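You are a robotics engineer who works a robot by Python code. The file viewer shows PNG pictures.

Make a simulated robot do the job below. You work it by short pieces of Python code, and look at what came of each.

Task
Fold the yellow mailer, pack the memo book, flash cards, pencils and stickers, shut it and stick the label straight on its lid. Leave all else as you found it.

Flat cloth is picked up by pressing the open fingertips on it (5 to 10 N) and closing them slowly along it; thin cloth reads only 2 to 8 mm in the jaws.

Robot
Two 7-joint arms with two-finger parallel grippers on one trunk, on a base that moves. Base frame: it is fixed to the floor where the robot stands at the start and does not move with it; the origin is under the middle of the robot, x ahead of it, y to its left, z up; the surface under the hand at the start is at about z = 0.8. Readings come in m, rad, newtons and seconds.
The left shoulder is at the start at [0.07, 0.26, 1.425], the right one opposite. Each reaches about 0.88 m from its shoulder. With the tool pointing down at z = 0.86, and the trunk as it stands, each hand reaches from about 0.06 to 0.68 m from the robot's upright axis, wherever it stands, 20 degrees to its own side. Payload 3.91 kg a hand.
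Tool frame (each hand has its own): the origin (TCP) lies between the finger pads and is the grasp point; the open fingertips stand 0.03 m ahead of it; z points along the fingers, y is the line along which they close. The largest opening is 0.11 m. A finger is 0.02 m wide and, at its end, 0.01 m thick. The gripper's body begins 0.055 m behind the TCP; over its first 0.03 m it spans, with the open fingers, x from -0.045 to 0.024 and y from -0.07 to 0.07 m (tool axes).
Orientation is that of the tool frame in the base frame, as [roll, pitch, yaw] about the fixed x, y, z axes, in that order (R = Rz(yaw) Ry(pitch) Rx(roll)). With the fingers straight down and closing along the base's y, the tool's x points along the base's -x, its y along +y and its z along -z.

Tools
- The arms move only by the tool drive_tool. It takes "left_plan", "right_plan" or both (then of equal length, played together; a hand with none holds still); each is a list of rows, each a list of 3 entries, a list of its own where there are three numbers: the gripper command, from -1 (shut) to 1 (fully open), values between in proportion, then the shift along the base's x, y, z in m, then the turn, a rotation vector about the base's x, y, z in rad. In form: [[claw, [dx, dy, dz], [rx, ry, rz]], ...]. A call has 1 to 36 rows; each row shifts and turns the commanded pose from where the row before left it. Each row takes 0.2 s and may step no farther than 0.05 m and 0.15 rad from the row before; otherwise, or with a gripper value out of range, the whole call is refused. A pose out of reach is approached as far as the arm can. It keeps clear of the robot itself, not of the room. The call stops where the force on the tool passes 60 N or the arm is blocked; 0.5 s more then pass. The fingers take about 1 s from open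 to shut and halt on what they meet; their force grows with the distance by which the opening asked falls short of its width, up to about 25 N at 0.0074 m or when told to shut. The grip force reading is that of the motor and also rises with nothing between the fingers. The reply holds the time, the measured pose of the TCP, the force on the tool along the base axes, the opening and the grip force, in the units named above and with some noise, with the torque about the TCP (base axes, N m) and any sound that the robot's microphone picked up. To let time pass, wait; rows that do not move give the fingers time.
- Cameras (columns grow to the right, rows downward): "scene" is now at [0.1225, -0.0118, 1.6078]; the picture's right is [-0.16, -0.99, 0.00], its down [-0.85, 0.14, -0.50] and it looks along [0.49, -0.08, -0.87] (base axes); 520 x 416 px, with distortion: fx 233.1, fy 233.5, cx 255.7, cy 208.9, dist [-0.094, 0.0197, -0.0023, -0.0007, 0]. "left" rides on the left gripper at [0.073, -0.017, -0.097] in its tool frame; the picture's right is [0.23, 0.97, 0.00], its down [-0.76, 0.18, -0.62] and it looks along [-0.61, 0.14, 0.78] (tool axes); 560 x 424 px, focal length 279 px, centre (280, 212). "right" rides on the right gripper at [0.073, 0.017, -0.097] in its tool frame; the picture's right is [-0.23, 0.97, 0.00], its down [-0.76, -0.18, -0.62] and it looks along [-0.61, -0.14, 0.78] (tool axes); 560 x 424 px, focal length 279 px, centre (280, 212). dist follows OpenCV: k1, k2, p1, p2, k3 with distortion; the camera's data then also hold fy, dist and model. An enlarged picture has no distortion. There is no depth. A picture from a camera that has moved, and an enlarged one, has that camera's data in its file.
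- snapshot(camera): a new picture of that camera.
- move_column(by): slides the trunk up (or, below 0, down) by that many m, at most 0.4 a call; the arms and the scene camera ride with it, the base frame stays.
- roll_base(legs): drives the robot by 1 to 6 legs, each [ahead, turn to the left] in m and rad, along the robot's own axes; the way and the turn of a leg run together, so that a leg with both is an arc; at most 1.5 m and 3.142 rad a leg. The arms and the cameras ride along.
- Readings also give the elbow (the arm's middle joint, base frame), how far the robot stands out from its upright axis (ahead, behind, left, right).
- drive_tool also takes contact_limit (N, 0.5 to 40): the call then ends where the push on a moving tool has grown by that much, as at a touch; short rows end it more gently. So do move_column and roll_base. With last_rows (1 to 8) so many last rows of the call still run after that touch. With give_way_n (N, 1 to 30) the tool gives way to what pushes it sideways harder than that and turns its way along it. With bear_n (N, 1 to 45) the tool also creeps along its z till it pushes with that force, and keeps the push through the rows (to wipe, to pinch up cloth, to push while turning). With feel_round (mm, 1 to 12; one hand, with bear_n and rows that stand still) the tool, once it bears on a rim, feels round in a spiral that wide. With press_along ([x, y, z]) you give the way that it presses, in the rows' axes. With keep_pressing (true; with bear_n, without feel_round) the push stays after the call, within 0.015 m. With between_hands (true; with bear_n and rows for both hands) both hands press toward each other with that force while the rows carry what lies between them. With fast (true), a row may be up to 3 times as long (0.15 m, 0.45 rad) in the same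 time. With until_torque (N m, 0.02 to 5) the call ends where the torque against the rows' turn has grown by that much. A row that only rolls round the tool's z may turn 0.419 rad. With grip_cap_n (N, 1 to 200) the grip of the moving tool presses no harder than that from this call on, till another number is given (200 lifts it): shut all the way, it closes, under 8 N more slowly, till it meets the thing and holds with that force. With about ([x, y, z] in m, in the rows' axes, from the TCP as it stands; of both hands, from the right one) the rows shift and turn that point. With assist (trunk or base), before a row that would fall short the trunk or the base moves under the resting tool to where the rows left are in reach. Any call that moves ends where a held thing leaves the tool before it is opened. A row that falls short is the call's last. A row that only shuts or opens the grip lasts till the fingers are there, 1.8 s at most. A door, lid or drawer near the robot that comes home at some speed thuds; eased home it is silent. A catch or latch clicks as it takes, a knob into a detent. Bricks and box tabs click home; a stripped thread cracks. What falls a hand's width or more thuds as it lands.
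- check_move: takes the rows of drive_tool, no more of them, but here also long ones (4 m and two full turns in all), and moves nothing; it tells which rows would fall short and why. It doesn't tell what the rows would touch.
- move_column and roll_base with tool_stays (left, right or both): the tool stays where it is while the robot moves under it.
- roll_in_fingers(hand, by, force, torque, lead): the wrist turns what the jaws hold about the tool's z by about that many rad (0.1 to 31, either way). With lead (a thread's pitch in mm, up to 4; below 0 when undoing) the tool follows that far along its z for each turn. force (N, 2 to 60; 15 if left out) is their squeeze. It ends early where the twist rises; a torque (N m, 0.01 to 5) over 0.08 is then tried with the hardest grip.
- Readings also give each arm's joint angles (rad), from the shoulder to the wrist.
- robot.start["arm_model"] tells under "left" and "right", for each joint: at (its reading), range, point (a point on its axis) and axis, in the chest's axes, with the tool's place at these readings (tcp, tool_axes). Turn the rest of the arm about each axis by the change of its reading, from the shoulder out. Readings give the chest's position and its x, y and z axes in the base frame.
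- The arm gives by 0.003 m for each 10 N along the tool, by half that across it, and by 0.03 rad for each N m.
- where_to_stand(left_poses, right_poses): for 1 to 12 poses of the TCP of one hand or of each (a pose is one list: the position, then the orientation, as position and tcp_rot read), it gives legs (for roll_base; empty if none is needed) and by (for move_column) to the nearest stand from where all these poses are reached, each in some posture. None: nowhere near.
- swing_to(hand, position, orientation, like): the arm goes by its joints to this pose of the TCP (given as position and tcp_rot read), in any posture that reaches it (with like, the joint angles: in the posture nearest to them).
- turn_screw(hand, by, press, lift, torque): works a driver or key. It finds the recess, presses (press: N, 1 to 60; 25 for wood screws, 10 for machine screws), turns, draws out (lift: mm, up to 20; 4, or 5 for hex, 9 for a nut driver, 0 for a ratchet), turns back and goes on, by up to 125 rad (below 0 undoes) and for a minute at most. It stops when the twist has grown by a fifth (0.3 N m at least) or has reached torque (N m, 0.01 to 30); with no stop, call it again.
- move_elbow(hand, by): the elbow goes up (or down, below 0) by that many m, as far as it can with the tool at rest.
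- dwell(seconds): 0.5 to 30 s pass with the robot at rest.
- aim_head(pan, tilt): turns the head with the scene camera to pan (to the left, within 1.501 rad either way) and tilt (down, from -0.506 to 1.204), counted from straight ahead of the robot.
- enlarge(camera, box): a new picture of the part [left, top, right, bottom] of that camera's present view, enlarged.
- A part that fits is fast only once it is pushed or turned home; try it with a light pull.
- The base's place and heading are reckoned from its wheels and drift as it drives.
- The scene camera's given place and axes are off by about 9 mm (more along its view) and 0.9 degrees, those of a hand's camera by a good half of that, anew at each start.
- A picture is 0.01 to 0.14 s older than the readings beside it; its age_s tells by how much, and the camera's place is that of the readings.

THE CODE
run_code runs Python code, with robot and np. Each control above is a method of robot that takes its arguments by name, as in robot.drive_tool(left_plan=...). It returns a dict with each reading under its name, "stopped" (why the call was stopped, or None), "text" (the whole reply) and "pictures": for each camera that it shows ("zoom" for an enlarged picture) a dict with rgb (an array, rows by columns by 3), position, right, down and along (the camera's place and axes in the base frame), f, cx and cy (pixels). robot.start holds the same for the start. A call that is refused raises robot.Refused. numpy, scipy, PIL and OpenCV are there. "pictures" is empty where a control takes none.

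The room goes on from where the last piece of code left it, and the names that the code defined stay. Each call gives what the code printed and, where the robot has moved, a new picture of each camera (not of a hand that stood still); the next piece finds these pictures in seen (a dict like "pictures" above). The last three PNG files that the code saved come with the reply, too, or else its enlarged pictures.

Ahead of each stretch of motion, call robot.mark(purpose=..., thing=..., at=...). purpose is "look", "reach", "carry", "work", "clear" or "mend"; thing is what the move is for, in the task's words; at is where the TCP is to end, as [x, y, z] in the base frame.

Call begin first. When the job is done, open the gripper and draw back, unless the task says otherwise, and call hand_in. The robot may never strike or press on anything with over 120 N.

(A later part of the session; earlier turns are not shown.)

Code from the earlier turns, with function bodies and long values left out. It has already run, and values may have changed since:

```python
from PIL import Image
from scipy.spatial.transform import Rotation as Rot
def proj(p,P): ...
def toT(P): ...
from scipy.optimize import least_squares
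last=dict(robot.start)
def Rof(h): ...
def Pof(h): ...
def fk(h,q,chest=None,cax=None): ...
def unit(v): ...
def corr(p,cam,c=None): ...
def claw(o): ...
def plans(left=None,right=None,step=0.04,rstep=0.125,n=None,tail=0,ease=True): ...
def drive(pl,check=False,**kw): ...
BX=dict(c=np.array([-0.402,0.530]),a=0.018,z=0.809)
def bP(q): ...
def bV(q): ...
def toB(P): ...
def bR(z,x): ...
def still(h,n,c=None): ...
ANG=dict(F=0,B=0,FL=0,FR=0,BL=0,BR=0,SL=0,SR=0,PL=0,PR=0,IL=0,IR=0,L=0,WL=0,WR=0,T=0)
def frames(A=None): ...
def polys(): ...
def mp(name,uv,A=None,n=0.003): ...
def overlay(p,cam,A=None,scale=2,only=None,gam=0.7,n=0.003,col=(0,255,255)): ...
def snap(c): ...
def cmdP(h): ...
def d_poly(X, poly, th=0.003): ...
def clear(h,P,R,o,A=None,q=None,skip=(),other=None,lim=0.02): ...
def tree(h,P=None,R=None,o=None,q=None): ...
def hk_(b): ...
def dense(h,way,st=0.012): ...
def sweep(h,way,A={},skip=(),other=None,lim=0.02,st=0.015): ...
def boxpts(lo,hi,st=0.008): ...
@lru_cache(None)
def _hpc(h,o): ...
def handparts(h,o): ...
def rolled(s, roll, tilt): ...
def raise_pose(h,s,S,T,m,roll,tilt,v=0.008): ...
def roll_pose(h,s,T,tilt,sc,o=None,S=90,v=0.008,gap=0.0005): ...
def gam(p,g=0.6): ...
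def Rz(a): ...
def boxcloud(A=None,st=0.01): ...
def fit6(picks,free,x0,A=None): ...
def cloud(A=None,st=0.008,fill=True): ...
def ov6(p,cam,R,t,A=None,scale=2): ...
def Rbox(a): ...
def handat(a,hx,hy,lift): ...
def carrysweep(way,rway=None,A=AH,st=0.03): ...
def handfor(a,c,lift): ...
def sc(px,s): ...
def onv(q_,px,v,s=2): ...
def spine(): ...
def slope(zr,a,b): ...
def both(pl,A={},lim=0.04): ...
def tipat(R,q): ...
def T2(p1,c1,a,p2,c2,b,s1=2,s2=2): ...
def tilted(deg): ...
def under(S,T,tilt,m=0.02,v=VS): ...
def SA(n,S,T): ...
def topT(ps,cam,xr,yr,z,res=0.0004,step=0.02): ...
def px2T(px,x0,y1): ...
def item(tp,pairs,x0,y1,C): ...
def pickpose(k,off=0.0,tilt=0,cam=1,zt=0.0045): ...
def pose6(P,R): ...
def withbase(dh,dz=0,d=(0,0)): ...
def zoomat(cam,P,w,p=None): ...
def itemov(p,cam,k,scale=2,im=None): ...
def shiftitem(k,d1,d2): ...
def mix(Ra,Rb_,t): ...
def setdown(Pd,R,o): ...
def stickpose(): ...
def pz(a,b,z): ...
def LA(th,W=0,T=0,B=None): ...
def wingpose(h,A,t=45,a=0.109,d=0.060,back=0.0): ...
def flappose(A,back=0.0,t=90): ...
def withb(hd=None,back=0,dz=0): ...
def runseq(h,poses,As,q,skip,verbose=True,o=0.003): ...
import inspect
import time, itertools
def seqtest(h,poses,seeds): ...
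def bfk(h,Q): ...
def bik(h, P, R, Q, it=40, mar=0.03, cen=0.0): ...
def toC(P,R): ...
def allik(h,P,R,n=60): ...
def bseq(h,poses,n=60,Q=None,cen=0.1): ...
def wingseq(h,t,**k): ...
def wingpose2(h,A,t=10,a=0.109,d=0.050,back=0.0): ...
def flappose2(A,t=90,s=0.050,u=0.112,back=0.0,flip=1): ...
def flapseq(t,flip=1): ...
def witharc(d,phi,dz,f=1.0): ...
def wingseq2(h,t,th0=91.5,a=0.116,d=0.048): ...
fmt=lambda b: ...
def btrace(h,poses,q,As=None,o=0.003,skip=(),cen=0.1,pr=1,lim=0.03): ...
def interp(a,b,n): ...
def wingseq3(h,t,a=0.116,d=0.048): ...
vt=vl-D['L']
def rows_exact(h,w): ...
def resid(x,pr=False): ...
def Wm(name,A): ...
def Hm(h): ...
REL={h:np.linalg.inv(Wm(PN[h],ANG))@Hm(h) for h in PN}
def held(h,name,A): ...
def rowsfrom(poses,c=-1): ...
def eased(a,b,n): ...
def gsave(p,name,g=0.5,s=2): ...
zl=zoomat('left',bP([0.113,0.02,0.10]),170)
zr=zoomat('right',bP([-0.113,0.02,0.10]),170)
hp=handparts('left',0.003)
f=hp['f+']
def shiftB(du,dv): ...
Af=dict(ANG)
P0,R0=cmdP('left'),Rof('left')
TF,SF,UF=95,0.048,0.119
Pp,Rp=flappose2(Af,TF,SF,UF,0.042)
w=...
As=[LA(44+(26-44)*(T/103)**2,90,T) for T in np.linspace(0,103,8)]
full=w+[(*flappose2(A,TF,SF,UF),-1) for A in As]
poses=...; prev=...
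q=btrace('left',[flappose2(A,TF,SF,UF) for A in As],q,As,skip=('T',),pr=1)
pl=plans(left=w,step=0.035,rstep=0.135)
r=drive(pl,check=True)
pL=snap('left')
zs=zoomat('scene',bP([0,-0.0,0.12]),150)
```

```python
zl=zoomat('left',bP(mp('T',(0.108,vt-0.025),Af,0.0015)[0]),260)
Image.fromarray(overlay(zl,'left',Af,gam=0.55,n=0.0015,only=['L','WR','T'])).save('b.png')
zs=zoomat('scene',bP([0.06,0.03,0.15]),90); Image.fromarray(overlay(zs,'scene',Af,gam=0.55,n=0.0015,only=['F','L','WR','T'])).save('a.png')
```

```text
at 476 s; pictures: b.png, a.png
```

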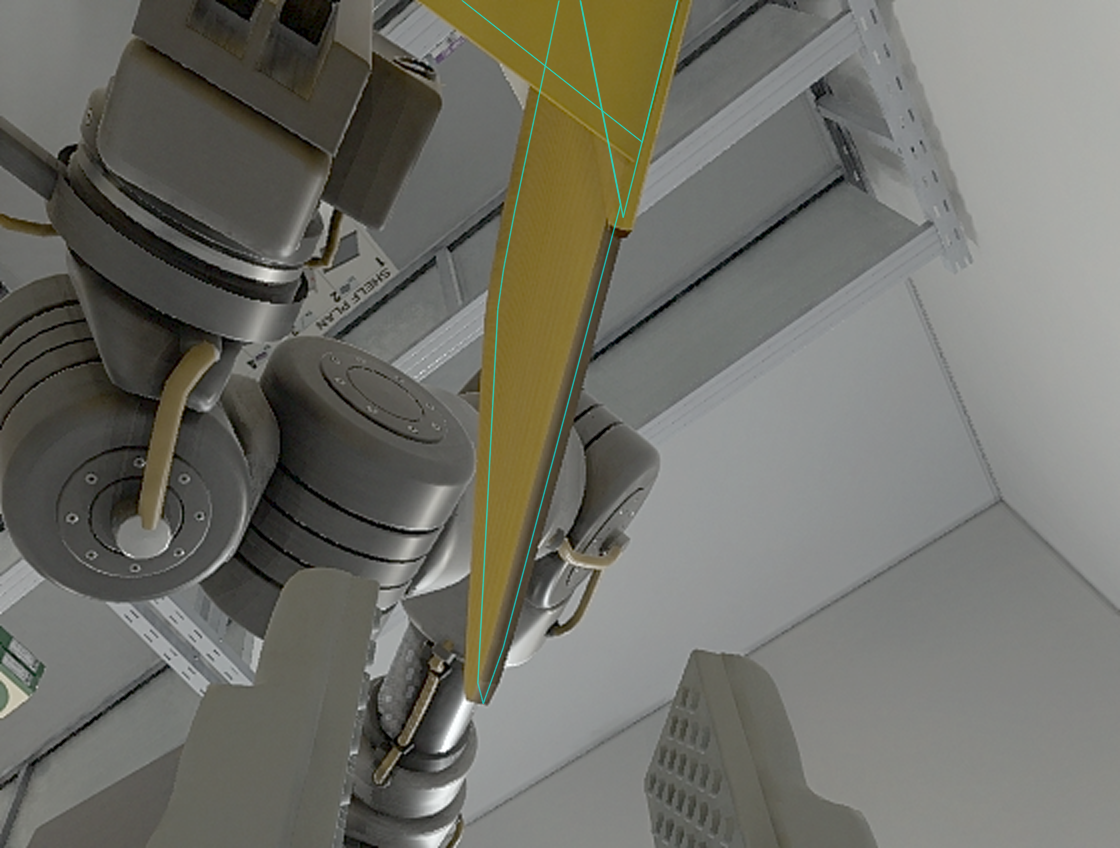

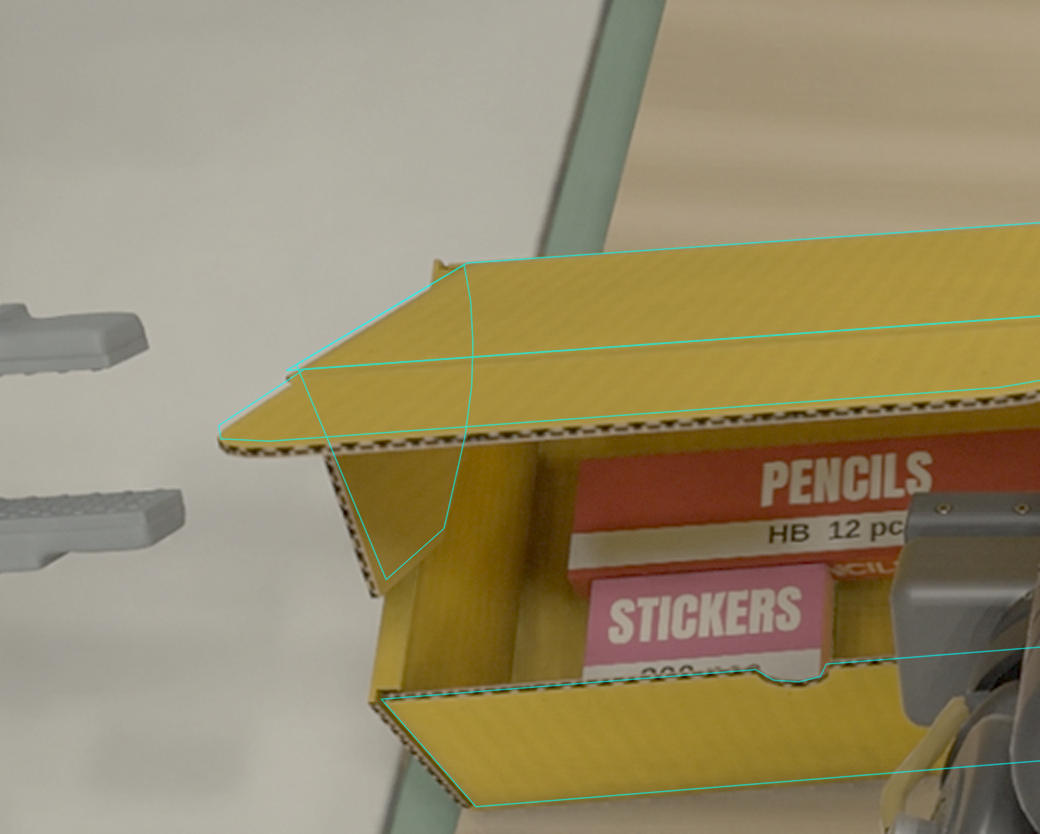

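```python
ANG['B']=90.0; ANG.update(LA(43.7,89,1.0)); Af=dict(ANG)
for p,c,px in ((zl,'left',(623,232)),(zs,'scene',(287,379))):
    u,z=proj(corr(p,c),bP(mp('L',(0.1135,vt),Af,0.0015))[0]); print((u+0.5)*2-0.5,px)
P,R=flappose2(Af,TF,SF,UF)
pl=plans(left=[(P+0.6*(Pof('left')-P),R,claw(0.028)),(P,R,claw(0.014),2)],step=0.02); pl['left_plan']+=still('left',3,-1)
robot.mark(purpose='reach',thing="the mailer's front flap",at=P.tolist())
r=drive(pl,check=True); print(toB(P),r['left_ft_torque'])
zl=zoomat('left',bP(mp('T',(0.108,vt-0.025),Af,0.0015)[0]),300)
Image.fromarray(overlay(zl,'left',Af,gam=0.55,n=0.0015,only=['L','WR','T'])).save('b.png')
```

```text
[615.627 217.012] (623, 232)
[284.043 373.097] (287, 379)
t=478.6
  left B[0.1185, 0.0675, 0.2216] F[-0.1, 0.5, -0.1] o=0.0020 gf=25.6
  right B[-0.1082, 0.0403, 0.1303] F[-0.3, 0.1, 2.9] o=0.0022 gf=24.7
[0.119 0.068 0.223] [0.15, -0.04, -0.08]
at 479 s; pictures: scene, left, b.png
```

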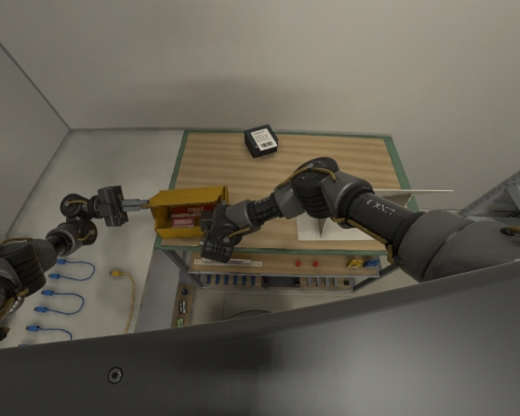

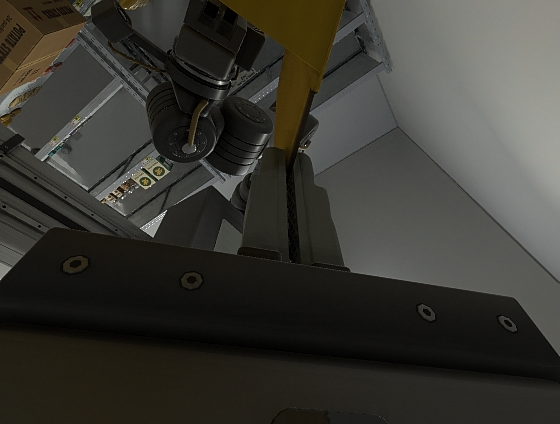

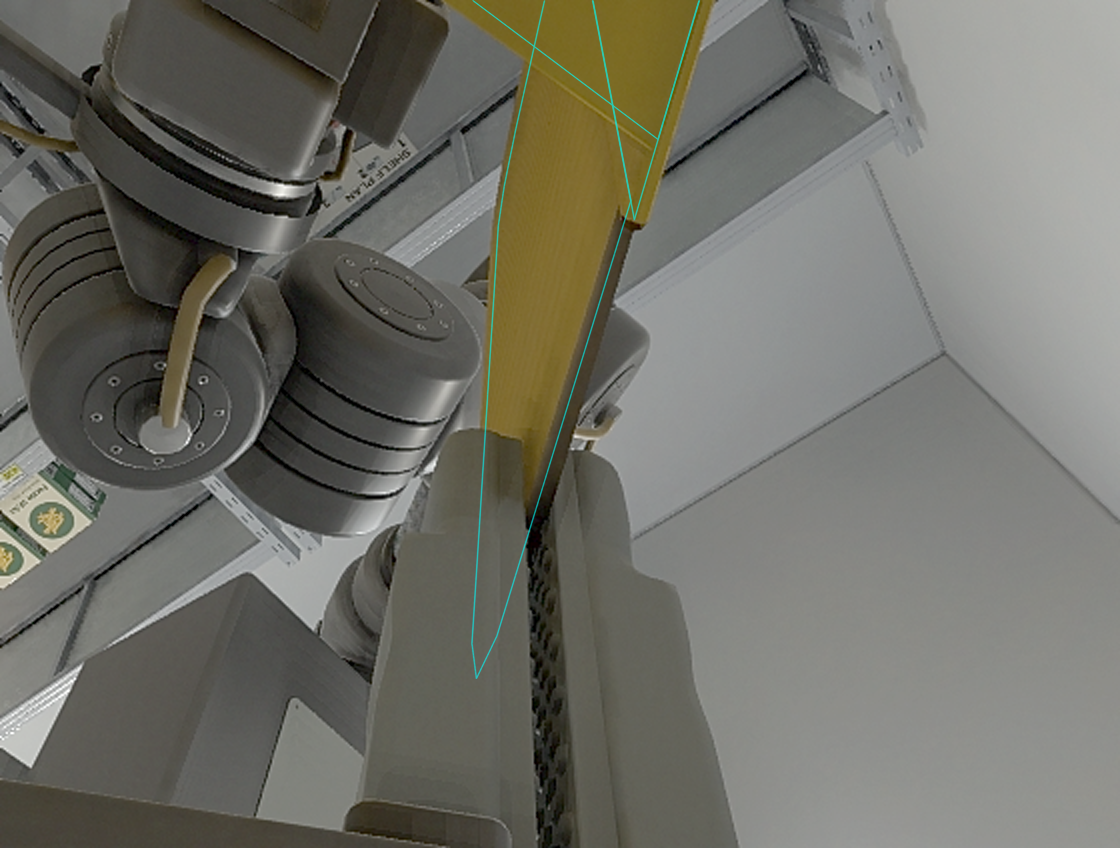

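```python
REL['left']=np.linalg.inv(Wm('T',ANG))@Hm('left')
def straddle(A,u0=-0.015,sl=0.046,sf=0.043,back=0.0):
    Pl=mp('L',(u0,vt+sl),A,0.00015)[0]; Pf=mp('T',(u0,vt-sf),A,0.00015)[0]
    y=unit(Pf-Pl); z=np.array([0,y[2],-y[1]]); R=bR(z,(-1,0,0))
    return bP((Pl+Pf)/2-(0.03+back)*z),R,float(np.linalg.norm(Pf-Pl))
for th,T_ in ((36,97),(35,105),(34,114),(30,114),(23,110)):
    A=LA(th,89,T_); P,R,o=straddle(A); print(th,T_,toB(P).round(4),(toB(bP([0,0,0])+R[:,2])).round(2),round(o,4),'tip',mp('T',(0,vt-0.077),A,0.0015)[0].round(4))
P0,R0=cmdP('right'),Rof('right'); Ae=LA(36,89,97)
Ps,Rs,os_=straddle(Ae,back=0.055)
wait=bP([-0.175,toB(Ps)[1]+0.005,toB(Ps)[2]+0.0])
w=[(P0,R0,claw(0.016),2),(P0-0.055*R0[:,2]+bV([-0.004,0,0]),R0,claw(0.018),2),(bP([-0.17,0.098,0.178]),mix(R0,Rs,0.35),claw(0.04)),(wait,mix(R0,Rs,0.85),claw(0.075))]
print(toB(wait),np.degrees(Rot.from_matrix(Rs@R0.T).magnitude()))
sweep('right',w,ANG,skip=('WL',),other=tree('left'),lim=0.04)
sweep('right',w,ANG,skip=(),other=tree('left'),lim=0.03)
print(robot.check_move(right_plan=rows_exact('right',w+[(Ps,Rs,0.5),(straddle(Ae)[0],Rs,0.3),(*straddle(LA(23,89,110))[:2],0)]))['text'])
As=[LA(43.7+(36-43.7)*f,89,1+96*f) for f in np.linspace(0,1,8)]
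q=btrace('left',[held('left','T',A) for A in As],last['left_joint angles'],As,skip=('T',),pr=1)
print(robot.check_move(left_plan=rowsfrom([held('left','T',A) for A in As]))['text'])
```

```text
36 97 [-0.015  0.043  0.172] [-0.   -0.18 -0.98] 0.061 tip [0.    0.083 0.107]
35 105 [-0.015  0.044  0.168] [-0.   -0.26 -0.97] 0.0564 tip [0.    0.074 0.1  ]
34 114 [-0.015  0.044  0.165] [-0.   -0.34 -0.94] 0.0508 tip [0.    0.062 0.094]
30 114 [-0.015  0.05   0.156] [-0.   -0.41 -0.91] 0.0508 tip [0.    0.063 0.084]
23 110 [-0.015  0.058  0.14 ] [-0.   -0.49 -0.87] 0.0533 tip [0.    0.067 0.067]
[-0.175  0.058  0.226] 106.38649597344974
right ik 0.001 q [ 0.3  -0.37 -0.13  1.78 -0.9  -1.94 -0.27] [(21, 'body', 'T', 'seg0'), (21, 'f-', 'PL', 'seg0'), (22, 'f-', 'SL', 'seg0'), (23, 'f-', 'IL', 'seg0')]
right ik 0.001 q [ 0.3  -0.37 -0.13  1.78 -0.9  -1.94 -0.27] [(0, 'f-', 'WL', 'seg0'), (9, 'f+', 'WL', 'seg1')]
right hand would fall short: row 5, 6, 7 (row 5: the arm would meet the robot's body; short by 0.059 m and 0.105 rad; another posture of the arm reaches the last pose; with assist the robot looks for a place from which the rows are in reach)
   0 [ 0.78  0.64 -1.61  0.75  1.    1.6   0.94] 0.000 [-0.72  0.13  1.18] []
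   1 [ 0.77  0.63 -1.63  0.73  1.02  1.61  0.68] 0.000 [-0.71  0.13  1.17] []
   2 [ 0.76  0.62 -1.64  0.7   1.02  1.62  0.4 ] 0.000 [-0.71  0.13  1.17] []
   3 [ 0.74  0.6  -1.65  0.66  1.    1.63  0.11] 0.000 [-0.7   0.13  1.16] []
   4 [ 0.73  0.58 -1.65  0.6   0.96  1.64 -0.2 ] 0.000 [-0.7   0.13  1.15] []
   5 [ 0.73  0.55 -1.65  0.54  0.9   1.65 -0.53] 0.000 [-0.69  0.13  1.15] [(18, 'f-', 'WR')]
   6 [ 0.73  0.52 -1.65  0.49  0.8   1.66 -0.88] 0.000 [-0.68  0.13  1.15] [(8, 'f-', 'WR')]
   7 [ 0.74  0.5  -1.66  0.44  0.68  1.65 -1.26] 0.000 [-0.67  0.14  1.15] [(3, 'f-', 'WR'), (16, 'f+', 'WR')]
every row is in reach
at 479 s; pictures: scene
```

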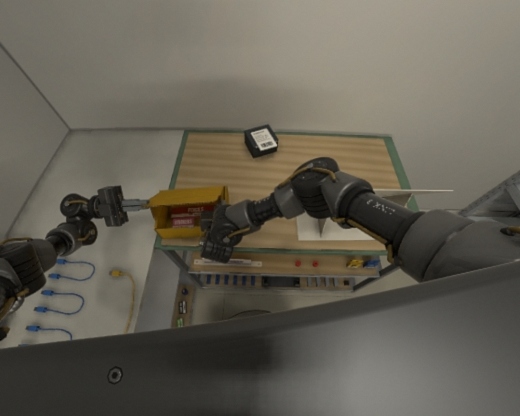

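```python
for nm,(P,R) in (('pre',(Ps,Rs)),('str',straddle(Ae)[:2]),('end',straddle(LA(23,89,110))[:2]),('wait',(wait,Rs)),('press',(bP([-0.015,0.06,0.115]),bR((0,0,-1),(-1,0,0))))):
    Q=allik('right',P,R,150); print(nm,len(Q))
    if len(Q):
        ez=np.array([toT(fk('right',q)[0][3]) for q in Q]); i=np.argsort(Q[:,2])
        for k in i[np.linspace(0,len(i)-1,5).astype(int)]: print('   ',Q[k].round(2),ez[k].round(2))
```

```text
pre 0
str 0
end 69
    [ 1.09 -0.37 -1.68  0.94 -1.18 -0.9   1.24] [-0.18  0.28  1.24]
    [ 0.89 -0.3  -1.32  0.99 -1.07 -1.24  0.84] [-0.15  0.26  1.19]
    [ 0.52 -0.37 -1.17  1.07  0.85 -1.38 -1.16] [-0.16  0.16  1.11]
    [ 0.52 -0.37 -1.17  1.07  0.85 -1.38 -1.16] [-0.16  0.16  1.11]
    [ 0.7  -0.25 -1.15  1.14 -0.54 -1.45  0.19] [-0.12  0.23  1.14]
wait 36
    [ 1.86 -0.22 -2.49  1.7  -0.64  0.01  1.92] [-0.12  0.34  1.48]
    [ 1.55  0.01 -1.94  1.62 -1.22 -0.22  1.66] [-0.05  0.38  1.38]
    [ 1.44  0.05 -1.76  1.59 -1.38 -0.32  1.6 ] [-0.04  0.37  1.35]
    [ 1.41  0.05 -1.72  1.58 -1.42 -0.34  1.59] [-0.03  0.37  1.34]
    [ 1.4   0.05 -1.7   1.57 -1.44 -0.35  1.58] [-0.03  0.37  1.33]
press 0
at 479 s; pictures: none, as the robot has not moved
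```

```python
def strseq(u0):
    S=[straddle(Ae,u0,back=0.055)[:2]]+[straddle(LA(th,89,T_),u0)[:2] for th,T_ in ((36,97),(34,114),(28,114),(23,110))]
    Rv=bR((0,-0.15,-1),(-1,0,0)); return S+[(bP([u0,0.065,0.13]),mix(S[-1][1],Rv,0.5)),(bP([u0,0.07,0.115]),Rv)]
Qr=np.array([[1.55,0.01,-1.94,1.62,-1.22,-0.22,1.66]])
for d,phi,dz in ((0,0,0),(0.05,0.15,0),(0.08,0.25,0),(0.08,0.25,-0.05),(0.10,0.35,-0.05),(0.10,0.15,-0.05)):
    O2=witharc(d,phi,dz); s=''
    for u0 in (-0.09,-0.07,-0.04,-0.01):
        s+=' | %.2f'%u0+fmt(bseq('right',strseq(u0),Q=Qr,cen=0.2))
    s+=' F'+fmt(bseq('left',[held('left','T',A) for A in As],Q=np.array([last['left_joint angles']])))
    print(d,phi,dz,toT(O2).round(3),s)
withb()
```

```text
0 0 0 [-0.221 -0.101  0.   ]  | -0.09 m0.16 j0.3 | -0.07 m0.11 j0.3 | -0.04 m0.03 j0.2 | -0.01 e0.100    F m0.33 j0.4
0.05 0.15 0 [-0.232 -0.053  0.   ]  | -0.09 m0.18 j0.2 | -0.07 m0.16 j0.2 | -0.04 m0.11 j0.2 | -0.01 m0.06 j0.2 F m0.29 j0.3
0.08 0.25 0 [-0.242 -0.024  0.   ]  | -0.09 m0.13 j0.2 | -0.07 m0.13 j0.2 | -0.04 m0.11 j0.2 | -0.01 m0.08 j0.2 F m0.25 j0.3
0.08 0.25 -0.05 [-0.242 -0.024  0.   ]  | -0.09 m0.14 j0.2 | -0.07 m0.12 j0.2 | -0.04 m0.08 j0.2 | -0.01 m0.05 j0.2 F m0.15 j0.4
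0.1 0.35 -0.05 [-0.251 -0.007  0.   ]  | -0.09 m0.10 j0.3 | -0.07 m0.11 j0.2 | -0.04 m0.10 j0.2 | -0.01 m0.07 j0.2 F m0.14 j0.4
0.1 0.15 -0.05 [-0.242 -0.004  0.   ]  | -0.09 m0.05 j0.2 | -0.07 m0.03 j0.2 | -0.04 e0.008    | -0.01 e0.038    F m0.11 j0.4
at 479 s; pictures: none, as the robot has not moved
```

```python
U0=-0.07
Ps,Rs,os_=straddle(Ae,U0,back=0.055)
def Ryp(yaw,lean,side=0):
    # yaw 0: camera to the right, 90: camera toward the robot; lean: wrist toward the robot; side: wrist to the right
    Rb=Rot.from_rotvec([-np.radians(lean),0,0]).as_matrix()@Rot.from_rotvec([0,-np.radians(side),0]).as_matrix()
    y=np.radians(yaw); return bR(Rb@[0,0,-1],Rb@[-np.cos(y),np.sin(y),0])
print(np.degrees(Rot.from_matrix(Ryp(95,64)@R0.T).magnitude()),np.degrees(Rot.from_matrix(Ryp(0,10)@Rs.T).magnitude()))
cands={}
for nm,(a,b) in {'A':((85,42),(50,18)),'B':((80,38,5),(45,12,8)),'C':((90,36),(55,8))}.items():
    w=[(P0,R0,claw(0.016),2),(P0-0.05*R0[:,2]+bV([-0.004,0,0]),R0,claw(0.018),2),(bP([-0.165,0.092,0.165]),Ryp(*a),claw(0.03)),(bP([-0.185,0.075,0.195]),Ryp(*b),claw(0.055)),(bP([-0.165,0.056,0.222]),Ryp(12,10),claw(0.078))]
    cands[nm]=w; print(nm); sweep('right',w,ANG,skip=('WL',),other=tree('left'),lim=0.035)
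    pl=plans(right=w+[(Ps,Rs,0.4)]+[(*x,0) for x in strseq(U0)[1:]],ease=False); print(len(pl['right_plan']),robot.check_move(right_plan=pl['right_plan'][:36])['text'])
```

```text
1.795348028985912 0.3903671718372723
A
right ik 0.019 q [ 0.43 -0.17 -0.58  1.68 -0.01 -1.98 -0.69] [(21, 'body', 'T', 'seg0'), (21, 'f-', 'PL', 'seg0')]
29 right hand would fall short: row 14, 15, 16, 17, 18, 19, 20, 21, 22 (row 14: the arm would meet the robot's body; short by 0.003 m and 0.052 rad; another posture of the arm reaches the last pose; with assist the robot looks for a place from which the rows are in reach)
B
right ik 0.019 q [ 0.43 -0.16 -0.58  1.68 -0.01 -1.98 -0.69] [(21, 'body', 'T', 'seg0'), (21, 'f-', 'PL', 'seg0')]
29 right hand would fall short: row 14, 15, 16, 17, 18, 19, 20, 21 (row 14: the arm would meet the robot's body; short by 0.006 m and 0.105 rad; another posture of the arm reaches the last pose; with assist the robot looks for a place from which the rows are in reach)
C
right ik 0.019 q [ 0.43 -0.16 -0.59  1.68 -0.   -1.98 -0.69] [(17, 'body', 'T', 'seg3'), (21, 'f-', 'PL', 'seg0')]
30 right hand would fall short: row 14, 15, 16, 17, 18, 19, 20, 21, 23 (row 14: the arm would meet the robot's body; short by 0.006 m and 0.122 rad; another posture of the arm reaches the last pose; with assist the robot looks for a place from which the rows are in reach)
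at 479 s; pictures: scene
```

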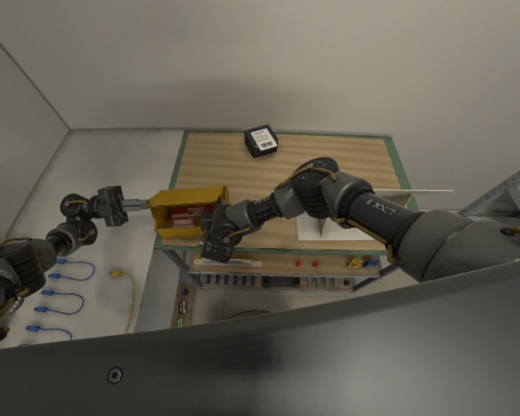

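```python
q0=np.array(last['right_joint angles']); print(q0)
Pw,Rw=bP([-0.165,0.056,0.222]),Ryp(12,10)
qw=bik('right',*toC(Pw,Rw),Qr,it=30,cen=0.2)[0][0]; print('wait',qw.round(2))
Pa=P0-0.05*R0[:,2]+bV([-0.004,0,0])
Q=allik('right',Pa,R0,200); Q=Q[np.argsort(np.linalg.norm(Q-q0,axis=1))]
for q in Q[np.linspace(0,len(Q)-1,8).astype(int)]: print('  a',q.round(2),toT(fk('right',q)[0][3]).round(2))
qa=bik('right',*toC(Pa,R0),np.array([q0]),it=30)[0][0]; print(qa.round(2))
for f in np.linspace(0,1,9):
    q=qa+(qw-qa)*f; pts,R=fk('right',q); z=toB(bP([0,0,0])+R[:,2]); x=toB(bP([0,0,0])+R[:,0])
    print(f,toB(pts[-1]).round(3),z.round(2),x.round(2),clear('right',pts[-1],R,0.03,ANG,q,(),None,0.03)[:3])
```

```text
[ 1.021 -0.131 -2.032  1.33  -0.63  -1.566  2.765]
wait [ 1.62 -0.04 -2.07  1.6  -1.09 -0.14  1.91]
  a [ 0.95 -0.07 -1.94  1.53 -0.59 -1.76  2.63] [-0.07  0.29  1.18]
  a [ 0.88 -0.1  -1.78  1.45 -1.08 -1.8   2.97] [-0.08  0.28  1.16]
  a [ 0.88 -0.1  -1.78  1.45 -1.08 -1.8   2.97] [-0.08  0.28  1.16]
  a [ 0.25 -0.19 -1.32  1.36  1.42 -0.64  0.07] [-0.09  0.09  1.05]
  a [ 0.03 -0.3  -0.94  1.43  1.13 -0.36 -0.13] [-0.11  0.01  1.05]
  a [-0.06 -0.37 -0.8   1.46  1.   -0.27 -0.22] [-0.13 -0.01  1.06]
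  a [-0.06 -0.37 -0.8   1.46  1.   -0.27 -0.22] [-0.13 -0.01  1.06]
  a [-0.06 -0.37 -0.8   1.46  1.   -0.27 -0.22] [-0.13 -0.01  1.06]
[ 0.94 -0.08 -1.9   1.51 -0.71 -1.77  2.72]
0.0 [-0.111  0.085  0.152] [-0.03 -0.9  -0.43] [ 0.08  0.43 -0.9 ] [(15, 'f-', 'WL'), (17, 'f+', 'WL')]
0.125 [-0.097  0.07   0.151] [ 0.08 -0.85 -0.51] [-0.09  0.51 -0.86] [(0, 'f-', 'WL')]
0.25 [-0.088  0.059  0.153] [ 0.16 -0.79 -0.6 ] [-0.27  0.55 -0.79] [(0, 'body', 'T'), (0, 'f-', 'WL')]
0.375 [-0.086  0.052  0.156] [ 0.21 -0.7  -0.68] [-0.45  0.55 -0.7 ] [(0, 'body', 'T'), (0, 'f-', 'WL'), (13, 'f-', 'L')]
0.5 [-0.091  0.048  0.161] [ 0.22 -0.6  -0.77] [-0.62  0.52 -0.59] [(0, 'body', 'T'), (0, 'f-', 'WL'), (2, 'f-', 'L')]
0.625 [-0.102  0.047  0.17 ] [ 0.2  -0.5  -0.84] [-0.76  0.46 -0.46] [(0, 'body', 'T'), (0, 'f-', 'L'), (0, 'f-', 'T')]
0.75 [-0.119  0.048  0.182] [ 0.16 -0.39 -0.91] [-0.87  0.38 -0.32] [(0, 'body', 'T'), (0, 'f-', 'WL'), (2, 'f+', 'T')]
0.875 [-0.14   0.051  0.199] [ 0.09 -0.28 -0.95] [-0.94  0.3  -0.17] [(14, 'body', 'T')]
1.0 [-0.165  0.056  0.222] [ 0.   -0.17 -0.98] [-0.98  0.2  -0.04] []
at 479 s; pictures: none, as the robot has not moved
```

```python
def path_from(qs): 
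    out=[]
    for q in qs: pts,R=fk('right',q); out.append((pts[-1],R))
    return out
y0=R0[:,1]
tipP=[P0+0.03*R0[:,2]-s*R0[:,2]+bV([-0.004*s/0.05,0,0]) for s in (0.017,0.034,0.05)]
N=12
def cost(x):
    qs=np.vstack([q0,x.reshape(-1,7),qw]); r=list((np.diff(qs,axis=0)*[1,1,1,1,0.7,0.7,0.5]).ravel()*0.6)+list(np.diff(qs,2,axis=0).ravel()*0.5)
    for i,q in enumerate(qs[1:-1]):
        pts,R=fk('right',q); tip=pts[-1]+0.03*R[:,2]; t=toB(tip)
        if i<3: r+=list((tip-tipP[i])*200)+list((R[:,1]-y0)*(6 if i<2 else 3))
        else: r+=[(t[0]-[-0.128,-0.148,-0.165,-0.175,-0.18,-0.178,-0.174,-0.17][i-3])*60]
        X=np.vstack([handparts('right',0.018)[k][::7] for k in (('body','wrist') if i<3 else ('body','wrist','f+','f-'))])@R.T+pts[-1]; Xb=toB(X)
        for n_ in ('T','L','F')+(('WL','PL') if i>=3 else ()):
            M=FM[n_]; r.append(max(0,0.014-d_poly((Xb-M[:3,3])@M[:3,:3],QP[n_]).min())*150)
        r+=[max(0,-1.50-q[5]-0.06*(i==0)-0.03*(i==1))*8,max(0,-0.3-q[1])*5,max(0,q[6]-2.85)*5,max(0,-1.3-q[4])*5]
    return np.array(r)
FM=frames(ANG); QP=polys()
x0=np.array([qa+(qw-qa)*f for f in np.linspace(0,1,N+1)[1:-1]])
for i in range(3,N-1):
    pts,R=fk('right',x0[i]); b=toB(pts[-1]); x0[i]=bik('right',*toC(bP([min(b[0],-0.13-0.015*(i-3)) if i<7 else -0.175,0.085-0.003*i,b[2]+0.01]),R),x0[i:i+1])[0][0]
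t0=time.time(); s=least_squares(cost,x0.ravel(),max_nfev=14); print(time.time()-t0,s.cost)
qs=np.vstack([q0,s.x.reshape(-1,7),qw]); PR=path_from(qs)
for q,(P,R) in zip(qs,PR): print(q.round(2),toB(P).round(3),toB(bP([0,0,0])+R[:,2]).round(2),toB(bP([0,0,0])+R[:,0]).round(2),clear('right',P,R,0.018,ANG,q,(),None,0.03)[:3])
```

```text
22.974820613861084 2.389742767198279
[ 1.02 -0.13 -2.03  1.33 -0.63 -1.57  2.76] [-0.108  0.039  0.129] [-0.03 -0.9  -0.43] [ 0.08  0.43 -0.9 ] [(1, 'f-', 'WL'), (11, 'f+', 'WL')]
[ 0.96 -0.03 -1.81  1.47 -0.66 -1.56  2.59] [-0.11   0.053  0.141] [-0.01 -0.83 -0.56] [ 0.08  0.56 -0.83] [(3, 'f-', 'WL'), (10, 'f+', 'WL'), (11, 'body', 'T')]
[ 0.89  0.04 -1.65  1.58 -0.68 -1.55  2.45] [-0.112  0.067  0.151] [ 0.03 -0.77 -0.64] [ 0.09  0.64 -0.76] [(4, 'f-', 'WL'), (6, 'body', 'T'), (9, 'f+', 'WL')]
[ 0.87  0.1  -1.61  1.68 -0.66 -1.51  2.4 ] [-0.115  0.08   0.159] [ 0.11 -0.73 -0.68] [ 0.08  0.68 -0.73] [(8, 'body', 'T'), (9, 'f-', 'WL'), (11, 'f+', 'WL')]
[ 0.92  0.14 -1.6   1.71 -0.71 -1.46  2.3 ] [-0.132  0.06   0.169] [ 0.12 -0.73 -0.67] [-0.05  0.67 -0.74] [(0, 'f+', 'WL'), (10, 'body', 'T')]
[ 0.97  0.19 -1.6   1.69 -0.8  -1.36  2.19] [-0.153  0.036  0.171] [ 0.12 -0.72 -0.68] [-0.24  0.65 -0.72] [(3, 'body', 'T'), (12, 'f+', 'WL'), (17, 'f+', 'L')]
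[ 1.03  0.2  -1.64  1.67 -0.9  -1.23  2.11] [-0.169  0.026  0.161] [ 0.13 -0.67 -0.73] [-0.45  0.62 -0.65] [(16, 'body', 'T')]
[ 1.12  0.2  -1.71  1.64 -0.97 -1.07  2.06] [-0.179  0.023  0.154] [ 0.13 -0.6  -0.79] [-0.61  0.58 -0.54] []
[ 1.21  0.18 -1.8   1.62 -1.02 -0.89  2.02] [-0.184  0.023  0.154] [ 0.13 -0.52 -0.84] [-0.73  0.53 -0.44] []
[ 1.31  0.14 -1.88  1.61 -1.05 -0.71  2.  ] [-0.182  0.027  0.163] [ 0.12 -0.43 -0.89] [-0.82  0.46 -0.33] []
[ 1.41  0.09 -1.95  1.61 -1.07 -0.52  1.97] [-0.177  0.034  0.178] [ 0.1  -0.34 -0.94] [-0.9   0.38 -0.23] []
[ 1.51  0.03 -2.01  1.6  -1.09 -0.33  1.94] [-0.172  0.044  0.198] [ 0.06 -0.25 -0.97] [-0.95  0.3  -0.13] []
[ 1.62 -0.04 -2.07  1.6  -1.09 -0.14  1.91] [-0.165  0.056  0.222] [ 0.   -0.17 -0.98] [-0.98  0.2  -0.04] []
at 479 s; pictures: none, as the robot has not moved
```

```python
Pa=P0-0.055*R0[:,2]+bV([-0.005,0,0]); qa=bik('right',*toC(Pa,R0),np.array([q0]),it=30)[0][0]
def jpath(qa,qw,pos,fs):
    out=[]; qprev=qa
    for p,f in zip(pos,fs):
        qt=qa+(qw-qa)*f
        s=least_squares(lambda q:np.r_[(fk('right',q)[0][-1]-p)*100,(q-qt)*[1,1,2,0.3,3,3,3]],qt); out.append(s.x)
    return out
pos=[bP(x) for x in ([-0.14,0.092,0.158],[-0.162,0.09,0.165],[-0.178,0.083,0.174],[-0.186,0.075,0.185],[-0.186,0.067,0.198],[-0.178,0.06,0.211])]
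qs=jpath(qa,qw,pos,[0.06,0.17,0.32,0.5,0.68,0.85]); PR=path_from(qs)
for q,(P,R) in zip(qs,PR): print(q.round(2),toB(P).round(3),toB(bP([0,0,0])+R[:,2]).round(2),toB(bP([0,0,0])+R[:,0]).round(2),toT(fk('right',q)[0][3]).round(2),clear('right',P,R,0.025,ANG,q,(),None,0.04)[:3])
w=[(P0,R0,claw(0.016),2),(Pa,R0,claw(0.018),2)]+[(P,R,claw(o)) for (P,R),o in zip(PR,(0.018,0.022,0.03,0.04,0.055,0.068))]+[(Pw,Rw,claw(0.078))]
sweep('right',w,ANG,skip=('WL',),other=tree('left'),lim=0.035)
pl=plans(right=w+[(Ps,Rs,0.4)]+[(*x,0) for x in strseq(U0)[1:]],ease=False); print(len(pl['right_plan']),robot.check_move(right_plan=pl['right_plan'][:36])['text'])
```

```text
[ 0.98  0.05 -1.9   1.7  -0.74 -1.7   2.66] [-0.14   0.092  0.158] [ 0.07 -0.86 -0.5 ] [-0.    0.5  -0.87] [-0.03  0.31  1.18] [(19, 'f+', 'WL')]
[ 1.08  0.14 -1.93  1.84 -0.78 -1.52  2.57] [-0.162  0.09   0.165] [ 0.18 -0.79 -0.59] [-0.17  0.57 -0.81] [0.01 0.33 1.21] []
[ 1.21  0.2  -1.96  1.91 -0.84 -1.27  2.45] [-0.178  0.083  0.174] [ 0.25 -0.68 -0.69] [-0.41  0.57 -0.71] [0.03 0.36 1.26] []
[ 1.35  0.2  -2.    1.92 -0.91 -0.97  2.31] [-0.186  0.075  0.185] [ 0.26 -0.54 -0.8 ] [-0.66  0.5  -0.55] [0.02 0.37 1.31] []
[ 1.48  0.14 -2.03  1.86 -0.98 -0.67  2.17] [-0.186  0.067  0.198] [ 0.19 -0.41 -0.89] [-0.85  0.39 -0.36] [0.   0.38 1.35] []
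[ 1.57  0.05 -2.05  1.75 -1.04 -0.39  2.03] [-0.178  0.06   0.211] [ 0.09 -0.29 -0.95] [-0.94  0.28 -0.18] [-0.03  0.38  1.39] []
right ik 0.000 q [ 1.55 -0.01 -1.95  1.58 -1.2  -0.2   1.86] [(21, 'body', 'T', 'seg0'), (21, 'f-', 'PL', 'seg0')]
28 every row is in reach
at 479 s; pictures: scene
```

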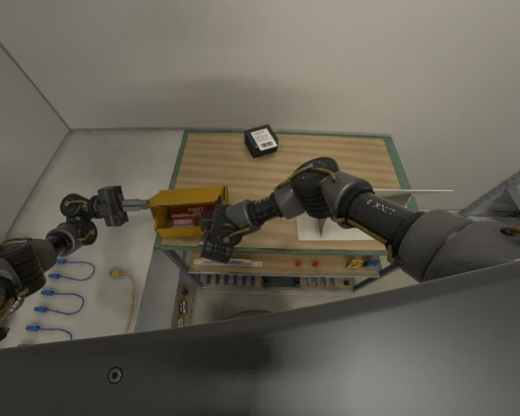

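```python
pl=plans(right=w,step=0.035,rstep=0.125); print(len(pl['right_plan']))
robot.mark(purpose='reach',thing="the mailer's lid",at=Pw.tolist())
r=drive(pl,check=True)
print(r['right_joint angles'],toT(r['right_elbow']),r['left_ft_torque'])
pR=snap('right'); Image.fromarray(overlay(pR,'right',ANG,gam=0.55,n=0.0015,only=['F','B','L','WL','WR','SL','SR','T'])).save('c.png')
zs=zoomat('scene',bP([0,-0.0,0.12]),150); Image.fromarray(overlay(zs,'scene',ANG,gam=0.55,n=0.0015,only=['F','B','L','WL','WR','SL','SR','T'])).save('a.png')
```

```text
19
t=483.3
  left B[0.1184, 0.0674, 0.2219] F[1.4, -0.4, 0.9] o=0.0020 gf=25.0
  right B[-0.1647, 0.0562, 0.2218] F[-0.2, -0.7, -0.4] o=0.0784 gf=0.0
[1.518, -0.012, -1.92, 1.555, -1.243, -0.222, 1.84] [-0.056  0.373  1.376] [-0.01, -0.04, -0.14]
at 483 s; pictures: scene, right, c.png, a.png
```

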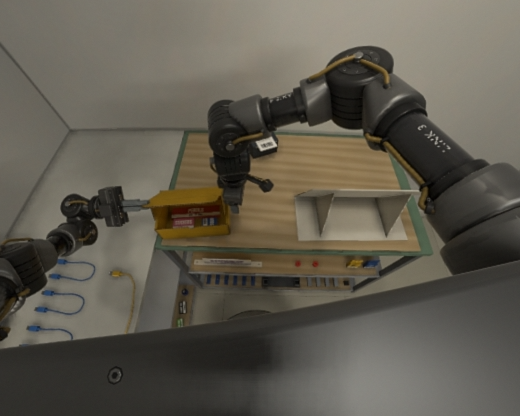

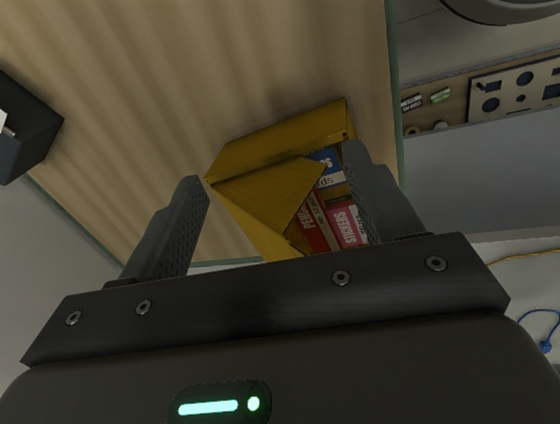

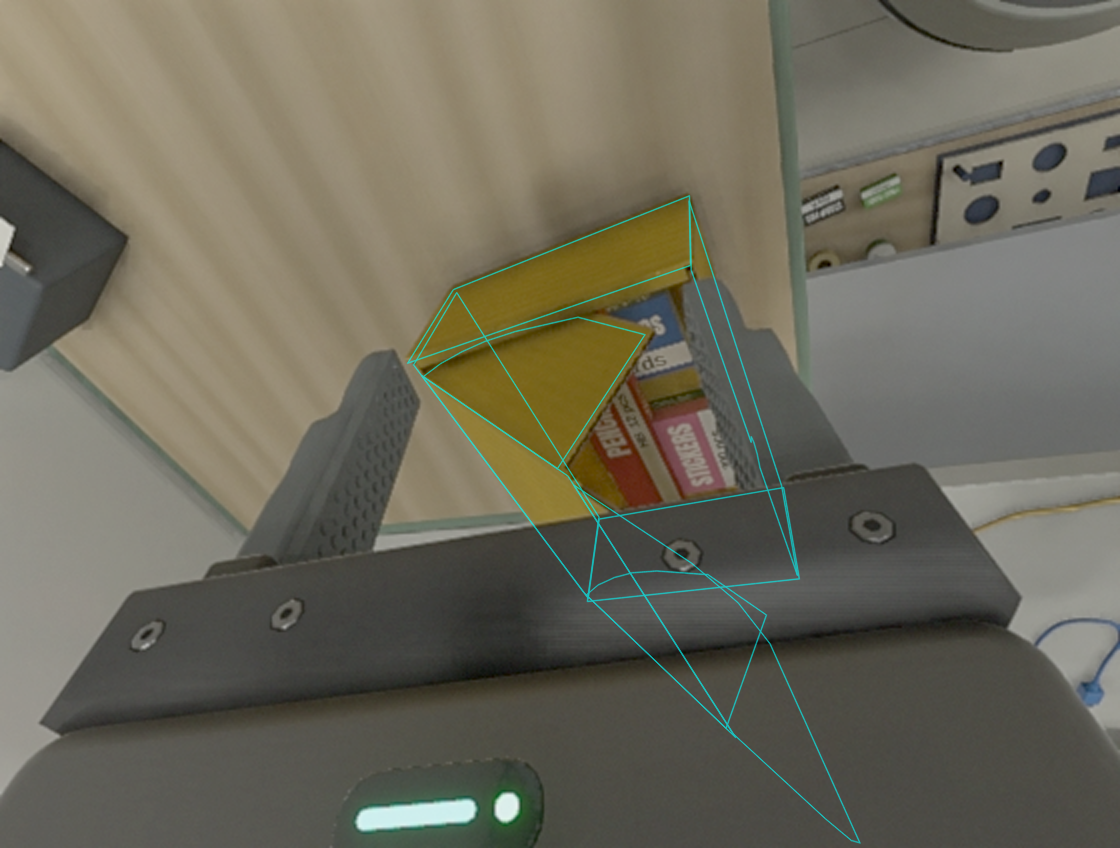

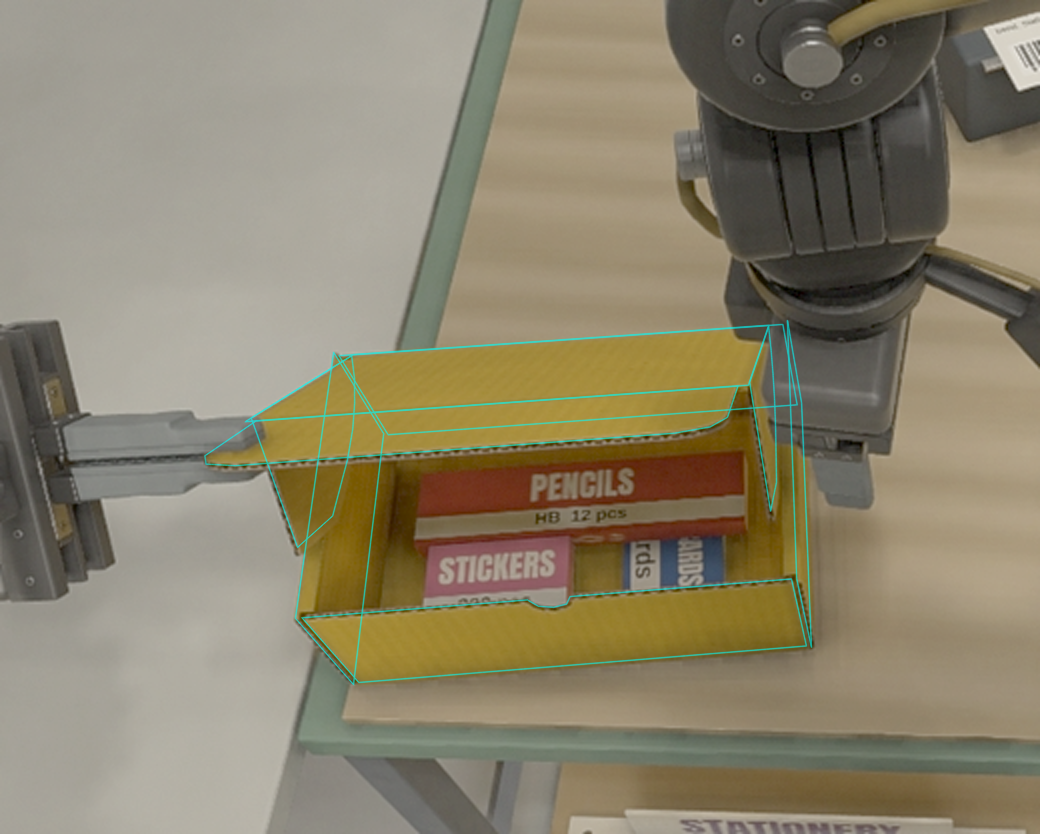

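```python
Ae=LA(36,89,93); n=20
fs=eased(0,1,n); As=[LA(43.7+(36-43.7)*f,89,1+92*f) for f in fs]
pl={'left_plan':rowsfrom([held('left','T',A) for A in As])}
Ps,Rs,os_=straddle(Ae,U0,back=0.05); print(toB(Ps),os_)
rp=plans(right=[(Ps,Rs,claw(0.085))],n=8)['right_plan']; pl['right_plan']=still('right',n-8)+rp
P,R=cmdP('right'),Rof('right')
for i,row in enumerate(pl['right_plan']):
    P=P+row[1]; R=Rot.from_rotvec(row[2]).as_matrix()@R
    if i>=n-9 or i%4==0: print(i,clear('right',P,R,(row[0]+1)*0.055,As[i+1],None,(),None,0.05)[:2],end='; ')
both(pl)
robot.mark(purpose='work',thing="the mailer's front flap",at=held('left','T',As[-1])[0].tolist())
r=drive(pl,check=True); ANG.update(Ae)
print(toB(held('left','T',Ae)[0]),r['left_ft_torque'],r['left_joint angles'],r['right_joint angles'])
pR=snap('right'); Image.fromarray(overlay(pR,'right',ANG,gam=0.55,n=0.0015,only=['F','B','L','WL','WR','SL','SR','T'])).save('c.png')
pL=snap('left'); Image.fromarray(overlay(pL,'left',ANG,gam=0.55,n=0.0015,only=['F','B','L','WL','WR','SL','SR','T'])).save('b.png')
zs=zoomat('scene',bP([0,-0.0,0.12]),150); Image.fromarray(overlay(zs,'scene',ANG,gam=0.55,n=0.0015,only=['F','B','L','WL','WR','SL','SR','T'])).save('a.png')
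```

```text
[-0.07   0.051  0.223] 0.0632595083672403
0 []; 4 []; 8 []; 11 []; 12 []; 13 []; 14 []; 15 []; 16 []; 17 []; 18 []; 19 []; hand to hand mm [209, 210, 211, 213, 214, 216, 218, 219, 221, 223, 224, 226, 222, 213, 204, 192, 181, 170, 159, 154]
t=488.2
  left B[0.119, 0.0732, 0.1352] F[-0.7, -0.0, 0.6] o=0.0020 gf=24.6
  right B[-0.072, 0.0484, 0.222] F[-0.4, 0.1, 0.1] o=0.0855 gf=0.1
[0.119 0.071 0.135] [0.09, 0.2, 0.1] [0.71, 0.459, -1.583, 0.354, 0.784, 1.735, -1.079] [1.515, -0.265, -1.941, 1.189, -1.211, -0.063, 1.541]
at 488 s; pictures: scene, right, left, c.png, b.png, a.png
```

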